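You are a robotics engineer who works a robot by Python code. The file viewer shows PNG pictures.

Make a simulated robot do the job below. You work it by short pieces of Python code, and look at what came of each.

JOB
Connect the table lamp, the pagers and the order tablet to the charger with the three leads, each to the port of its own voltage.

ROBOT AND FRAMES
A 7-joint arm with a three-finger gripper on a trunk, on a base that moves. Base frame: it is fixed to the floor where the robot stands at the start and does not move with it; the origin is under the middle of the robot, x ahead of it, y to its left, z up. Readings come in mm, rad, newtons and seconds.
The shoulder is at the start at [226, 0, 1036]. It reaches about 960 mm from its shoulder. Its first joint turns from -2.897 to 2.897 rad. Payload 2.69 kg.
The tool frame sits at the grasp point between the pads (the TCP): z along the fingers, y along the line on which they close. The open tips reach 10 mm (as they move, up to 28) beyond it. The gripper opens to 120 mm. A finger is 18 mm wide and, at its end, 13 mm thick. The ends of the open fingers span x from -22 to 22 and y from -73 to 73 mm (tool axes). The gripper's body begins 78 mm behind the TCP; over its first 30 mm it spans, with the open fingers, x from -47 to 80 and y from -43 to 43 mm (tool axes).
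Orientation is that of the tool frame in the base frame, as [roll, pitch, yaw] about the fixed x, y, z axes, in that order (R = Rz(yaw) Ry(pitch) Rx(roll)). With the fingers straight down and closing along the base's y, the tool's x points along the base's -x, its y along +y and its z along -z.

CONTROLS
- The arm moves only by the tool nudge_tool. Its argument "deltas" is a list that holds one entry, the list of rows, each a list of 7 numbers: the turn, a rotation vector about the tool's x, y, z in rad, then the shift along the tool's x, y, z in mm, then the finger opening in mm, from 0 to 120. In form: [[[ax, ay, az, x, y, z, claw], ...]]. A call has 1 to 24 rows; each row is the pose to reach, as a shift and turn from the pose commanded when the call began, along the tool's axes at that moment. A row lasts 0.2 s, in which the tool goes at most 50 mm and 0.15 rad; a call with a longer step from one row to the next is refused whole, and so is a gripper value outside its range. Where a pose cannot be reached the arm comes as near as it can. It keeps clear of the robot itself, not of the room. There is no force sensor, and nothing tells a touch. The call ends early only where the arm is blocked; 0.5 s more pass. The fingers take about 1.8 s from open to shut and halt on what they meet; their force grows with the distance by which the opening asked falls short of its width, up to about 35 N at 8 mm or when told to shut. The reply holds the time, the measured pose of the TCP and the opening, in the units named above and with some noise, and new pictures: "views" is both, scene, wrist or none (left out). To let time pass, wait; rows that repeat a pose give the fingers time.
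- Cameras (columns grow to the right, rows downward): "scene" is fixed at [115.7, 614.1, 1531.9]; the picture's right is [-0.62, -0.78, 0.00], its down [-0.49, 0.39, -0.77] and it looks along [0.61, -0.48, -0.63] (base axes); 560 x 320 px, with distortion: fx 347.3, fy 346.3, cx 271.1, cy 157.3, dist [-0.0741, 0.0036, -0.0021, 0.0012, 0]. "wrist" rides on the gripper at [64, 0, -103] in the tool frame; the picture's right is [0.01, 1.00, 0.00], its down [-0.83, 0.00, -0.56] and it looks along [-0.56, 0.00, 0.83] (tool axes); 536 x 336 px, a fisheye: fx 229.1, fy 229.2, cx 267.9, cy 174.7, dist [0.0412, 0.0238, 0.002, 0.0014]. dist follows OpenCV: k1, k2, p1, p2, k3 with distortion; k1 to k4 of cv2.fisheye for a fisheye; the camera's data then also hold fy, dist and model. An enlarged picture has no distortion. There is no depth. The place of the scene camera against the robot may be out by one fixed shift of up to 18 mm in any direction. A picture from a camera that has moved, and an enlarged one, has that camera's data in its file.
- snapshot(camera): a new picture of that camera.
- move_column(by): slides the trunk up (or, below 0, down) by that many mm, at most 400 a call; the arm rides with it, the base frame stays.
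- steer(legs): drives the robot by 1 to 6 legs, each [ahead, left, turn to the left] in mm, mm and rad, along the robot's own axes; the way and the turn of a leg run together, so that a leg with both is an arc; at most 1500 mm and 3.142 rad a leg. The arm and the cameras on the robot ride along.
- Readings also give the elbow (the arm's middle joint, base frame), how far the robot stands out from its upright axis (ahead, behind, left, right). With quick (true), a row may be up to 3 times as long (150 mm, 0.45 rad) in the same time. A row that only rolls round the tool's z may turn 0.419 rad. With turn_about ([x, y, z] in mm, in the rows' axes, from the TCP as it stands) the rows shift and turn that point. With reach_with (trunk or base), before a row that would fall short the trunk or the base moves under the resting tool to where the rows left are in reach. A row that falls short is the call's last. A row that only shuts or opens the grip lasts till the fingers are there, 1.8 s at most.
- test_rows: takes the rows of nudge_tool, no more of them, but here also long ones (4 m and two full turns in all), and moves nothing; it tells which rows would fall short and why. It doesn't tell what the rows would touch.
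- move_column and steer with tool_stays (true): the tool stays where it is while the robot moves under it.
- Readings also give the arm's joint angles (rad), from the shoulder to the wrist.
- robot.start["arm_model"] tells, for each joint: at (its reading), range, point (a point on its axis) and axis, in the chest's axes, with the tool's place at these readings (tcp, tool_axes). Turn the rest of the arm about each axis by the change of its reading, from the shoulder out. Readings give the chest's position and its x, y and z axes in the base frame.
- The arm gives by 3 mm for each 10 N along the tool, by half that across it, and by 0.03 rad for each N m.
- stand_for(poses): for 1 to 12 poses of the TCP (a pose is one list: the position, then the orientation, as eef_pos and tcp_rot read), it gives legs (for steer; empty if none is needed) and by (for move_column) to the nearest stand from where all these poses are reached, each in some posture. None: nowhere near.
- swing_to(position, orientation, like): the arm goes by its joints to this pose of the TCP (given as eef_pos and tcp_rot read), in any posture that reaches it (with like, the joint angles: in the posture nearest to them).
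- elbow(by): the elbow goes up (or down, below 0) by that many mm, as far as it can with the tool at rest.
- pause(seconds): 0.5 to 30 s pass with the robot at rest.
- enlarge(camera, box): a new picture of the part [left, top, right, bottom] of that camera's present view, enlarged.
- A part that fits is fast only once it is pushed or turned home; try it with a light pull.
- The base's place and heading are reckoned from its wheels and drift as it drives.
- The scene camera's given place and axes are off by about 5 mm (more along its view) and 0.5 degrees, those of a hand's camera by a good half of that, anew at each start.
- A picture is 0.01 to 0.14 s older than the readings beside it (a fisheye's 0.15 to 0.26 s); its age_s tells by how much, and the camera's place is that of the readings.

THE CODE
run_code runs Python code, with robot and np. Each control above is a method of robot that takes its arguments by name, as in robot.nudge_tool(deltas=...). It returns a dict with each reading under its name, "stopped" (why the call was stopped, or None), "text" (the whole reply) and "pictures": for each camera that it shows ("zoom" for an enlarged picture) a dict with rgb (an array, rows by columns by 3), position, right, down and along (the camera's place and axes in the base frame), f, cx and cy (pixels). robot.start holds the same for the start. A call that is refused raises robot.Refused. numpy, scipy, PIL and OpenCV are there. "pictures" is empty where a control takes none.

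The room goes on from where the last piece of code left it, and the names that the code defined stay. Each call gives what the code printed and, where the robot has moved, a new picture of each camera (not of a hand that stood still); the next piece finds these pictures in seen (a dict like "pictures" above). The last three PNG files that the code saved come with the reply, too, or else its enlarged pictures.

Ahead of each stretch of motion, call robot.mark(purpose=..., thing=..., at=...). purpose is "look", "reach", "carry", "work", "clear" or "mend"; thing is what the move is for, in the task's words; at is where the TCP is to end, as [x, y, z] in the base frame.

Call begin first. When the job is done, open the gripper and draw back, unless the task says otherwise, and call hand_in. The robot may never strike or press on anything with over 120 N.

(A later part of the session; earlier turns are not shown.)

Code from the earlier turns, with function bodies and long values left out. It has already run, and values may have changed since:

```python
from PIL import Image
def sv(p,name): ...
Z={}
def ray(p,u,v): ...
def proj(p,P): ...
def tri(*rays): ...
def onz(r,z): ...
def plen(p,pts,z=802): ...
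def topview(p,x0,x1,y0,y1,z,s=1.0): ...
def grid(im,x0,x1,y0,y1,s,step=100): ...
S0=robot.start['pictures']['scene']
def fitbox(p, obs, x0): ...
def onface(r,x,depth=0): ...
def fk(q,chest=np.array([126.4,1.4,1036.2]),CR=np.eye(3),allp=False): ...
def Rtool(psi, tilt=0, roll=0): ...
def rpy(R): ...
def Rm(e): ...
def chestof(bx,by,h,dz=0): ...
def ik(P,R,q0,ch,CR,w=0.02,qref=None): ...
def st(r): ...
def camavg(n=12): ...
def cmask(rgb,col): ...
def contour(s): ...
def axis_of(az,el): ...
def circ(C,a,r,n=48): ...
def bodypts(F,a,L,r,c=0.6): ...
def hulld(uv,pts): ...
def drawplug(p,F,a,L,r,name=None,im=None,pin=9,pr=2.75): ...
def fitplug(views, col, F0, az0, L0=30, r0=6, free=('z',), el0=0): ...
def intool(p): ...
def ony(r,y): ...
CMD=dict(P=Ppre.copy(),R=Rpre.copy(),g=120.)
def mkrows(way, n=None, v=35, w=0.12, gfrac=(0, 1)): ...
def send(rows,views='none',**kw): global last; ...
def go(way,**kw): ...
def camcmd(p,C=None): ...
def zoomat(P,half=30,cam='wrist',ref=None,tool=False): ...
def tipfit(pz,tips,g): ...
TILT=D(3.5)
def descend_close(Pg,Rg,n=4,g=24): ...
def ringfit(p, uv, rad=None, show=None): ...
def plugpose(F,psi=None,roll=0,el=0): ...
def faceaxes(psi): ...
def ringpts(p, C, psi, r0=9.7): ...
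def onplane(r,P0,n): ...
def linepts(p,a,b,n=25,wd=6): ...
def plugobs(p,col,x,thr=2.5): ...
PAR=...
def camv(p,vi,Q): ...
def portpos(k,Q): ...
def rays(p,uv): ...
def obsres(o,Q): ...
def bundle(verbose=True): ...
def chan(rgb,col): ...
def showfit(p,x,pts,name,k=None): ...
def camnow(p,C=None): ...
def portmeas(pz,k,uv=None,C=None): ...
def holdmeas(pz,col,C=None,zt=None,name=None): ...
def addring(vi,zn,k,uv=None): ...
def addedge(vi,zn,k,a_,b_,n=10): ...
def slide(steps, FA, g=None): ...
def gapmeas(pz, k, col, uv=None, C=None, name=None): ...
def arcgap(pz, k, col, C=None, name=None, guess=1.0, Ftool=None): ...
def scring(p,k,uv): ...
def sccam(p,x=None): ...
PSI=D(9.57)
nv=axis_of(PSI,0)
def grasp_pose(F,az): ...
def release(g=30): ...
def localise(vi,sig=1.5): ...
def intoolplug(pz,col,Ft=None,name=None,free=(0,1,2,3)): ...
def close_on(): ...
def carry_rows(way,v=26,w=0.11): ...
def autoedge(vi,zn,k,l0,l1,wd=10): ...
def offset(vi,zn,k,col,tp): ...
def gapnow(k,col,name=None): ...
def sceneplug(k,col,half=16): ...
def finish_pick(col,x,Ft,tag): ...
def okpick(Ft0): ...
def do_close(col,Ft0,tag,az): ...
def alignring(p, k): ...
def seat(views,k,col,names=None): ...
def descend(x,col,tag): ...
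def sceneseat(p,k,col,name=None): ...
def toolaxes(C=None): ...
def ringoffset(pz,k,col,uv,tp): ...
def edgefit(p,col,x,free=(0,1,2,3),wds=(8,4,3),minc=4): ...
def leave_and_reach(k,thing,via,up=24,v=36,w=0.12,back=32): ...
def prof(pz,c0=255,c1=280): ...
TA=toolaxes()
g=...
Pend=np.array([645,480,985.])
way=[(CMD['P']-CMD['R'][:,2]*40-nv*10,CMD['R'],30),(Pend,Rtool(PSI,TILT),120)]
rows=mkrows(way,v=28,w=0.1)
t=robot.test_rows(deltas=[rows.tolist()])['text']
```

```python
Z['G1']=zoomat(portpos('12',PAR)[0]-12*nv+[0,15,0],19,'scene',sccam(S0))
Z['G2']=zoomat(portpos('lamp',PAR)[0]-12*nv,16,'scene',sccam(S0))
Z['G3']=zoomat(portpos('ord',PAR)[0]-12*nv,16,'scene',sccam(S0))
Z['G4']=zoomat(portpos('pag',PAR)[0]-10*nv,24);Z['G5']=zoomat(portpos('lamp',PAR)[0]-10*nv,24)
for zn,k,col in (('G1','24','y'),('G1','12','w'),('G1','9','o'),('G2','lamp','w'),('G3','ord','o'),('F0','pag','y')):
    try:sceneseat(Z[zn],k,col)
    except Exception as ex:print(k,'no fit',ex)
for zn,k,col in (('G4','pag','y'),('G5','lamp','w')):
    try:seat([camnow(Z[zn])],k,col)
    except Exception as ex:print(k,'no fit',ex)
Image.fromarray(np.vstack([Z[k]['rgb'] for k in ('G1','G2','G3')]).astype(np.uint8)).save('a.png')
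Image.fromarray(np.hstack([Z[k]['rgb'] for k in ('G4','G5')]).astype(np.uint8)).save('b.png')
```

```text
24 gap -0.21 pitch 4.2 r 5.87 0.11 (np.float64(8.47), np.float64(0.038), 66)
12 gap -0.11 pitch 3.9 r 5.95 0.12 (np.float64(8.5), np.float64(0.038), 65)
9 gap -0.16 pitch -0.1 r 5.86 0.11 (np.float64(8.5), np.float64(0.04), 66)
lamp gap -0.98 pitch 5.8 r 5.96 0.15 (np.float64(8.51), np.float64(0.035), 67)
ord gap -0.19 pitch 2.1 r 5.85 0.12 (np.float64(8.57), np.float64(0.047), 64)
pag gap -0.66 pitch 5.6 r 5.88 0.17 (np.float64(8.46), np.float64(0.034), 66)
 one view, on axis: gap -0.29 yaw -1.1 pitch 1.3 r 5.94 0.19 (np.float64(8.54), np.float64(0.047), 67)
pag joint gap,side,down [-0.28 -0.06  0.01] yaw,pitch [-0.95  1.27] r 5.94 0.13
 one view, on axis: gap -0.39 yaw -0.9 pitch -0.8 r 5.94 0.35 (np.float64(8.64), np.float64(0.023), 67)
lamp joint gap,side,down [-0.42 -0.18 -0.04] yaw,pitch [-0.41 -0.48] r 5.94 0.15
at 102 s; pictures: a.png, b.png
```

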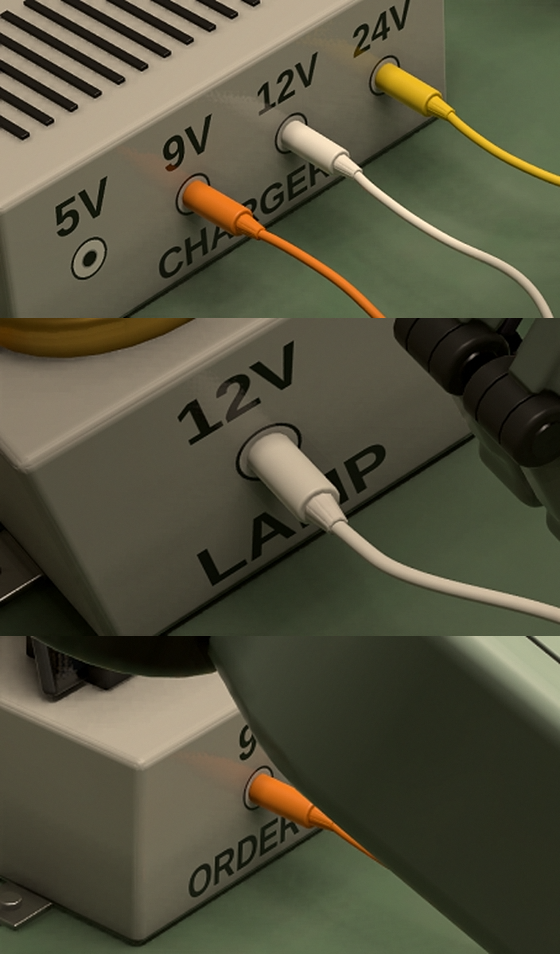

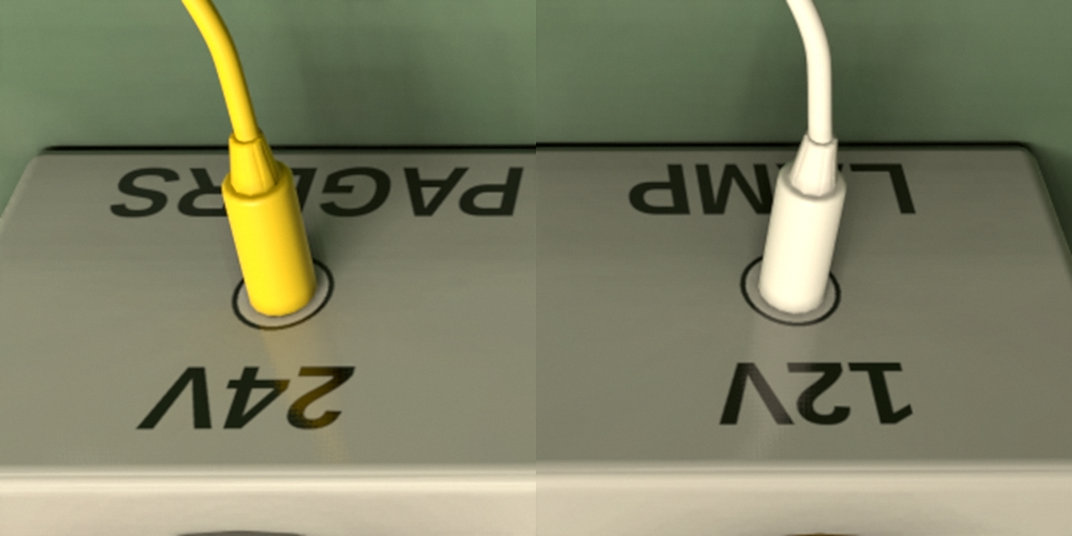

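Request:
hand_in()

```text
Handed in.
```

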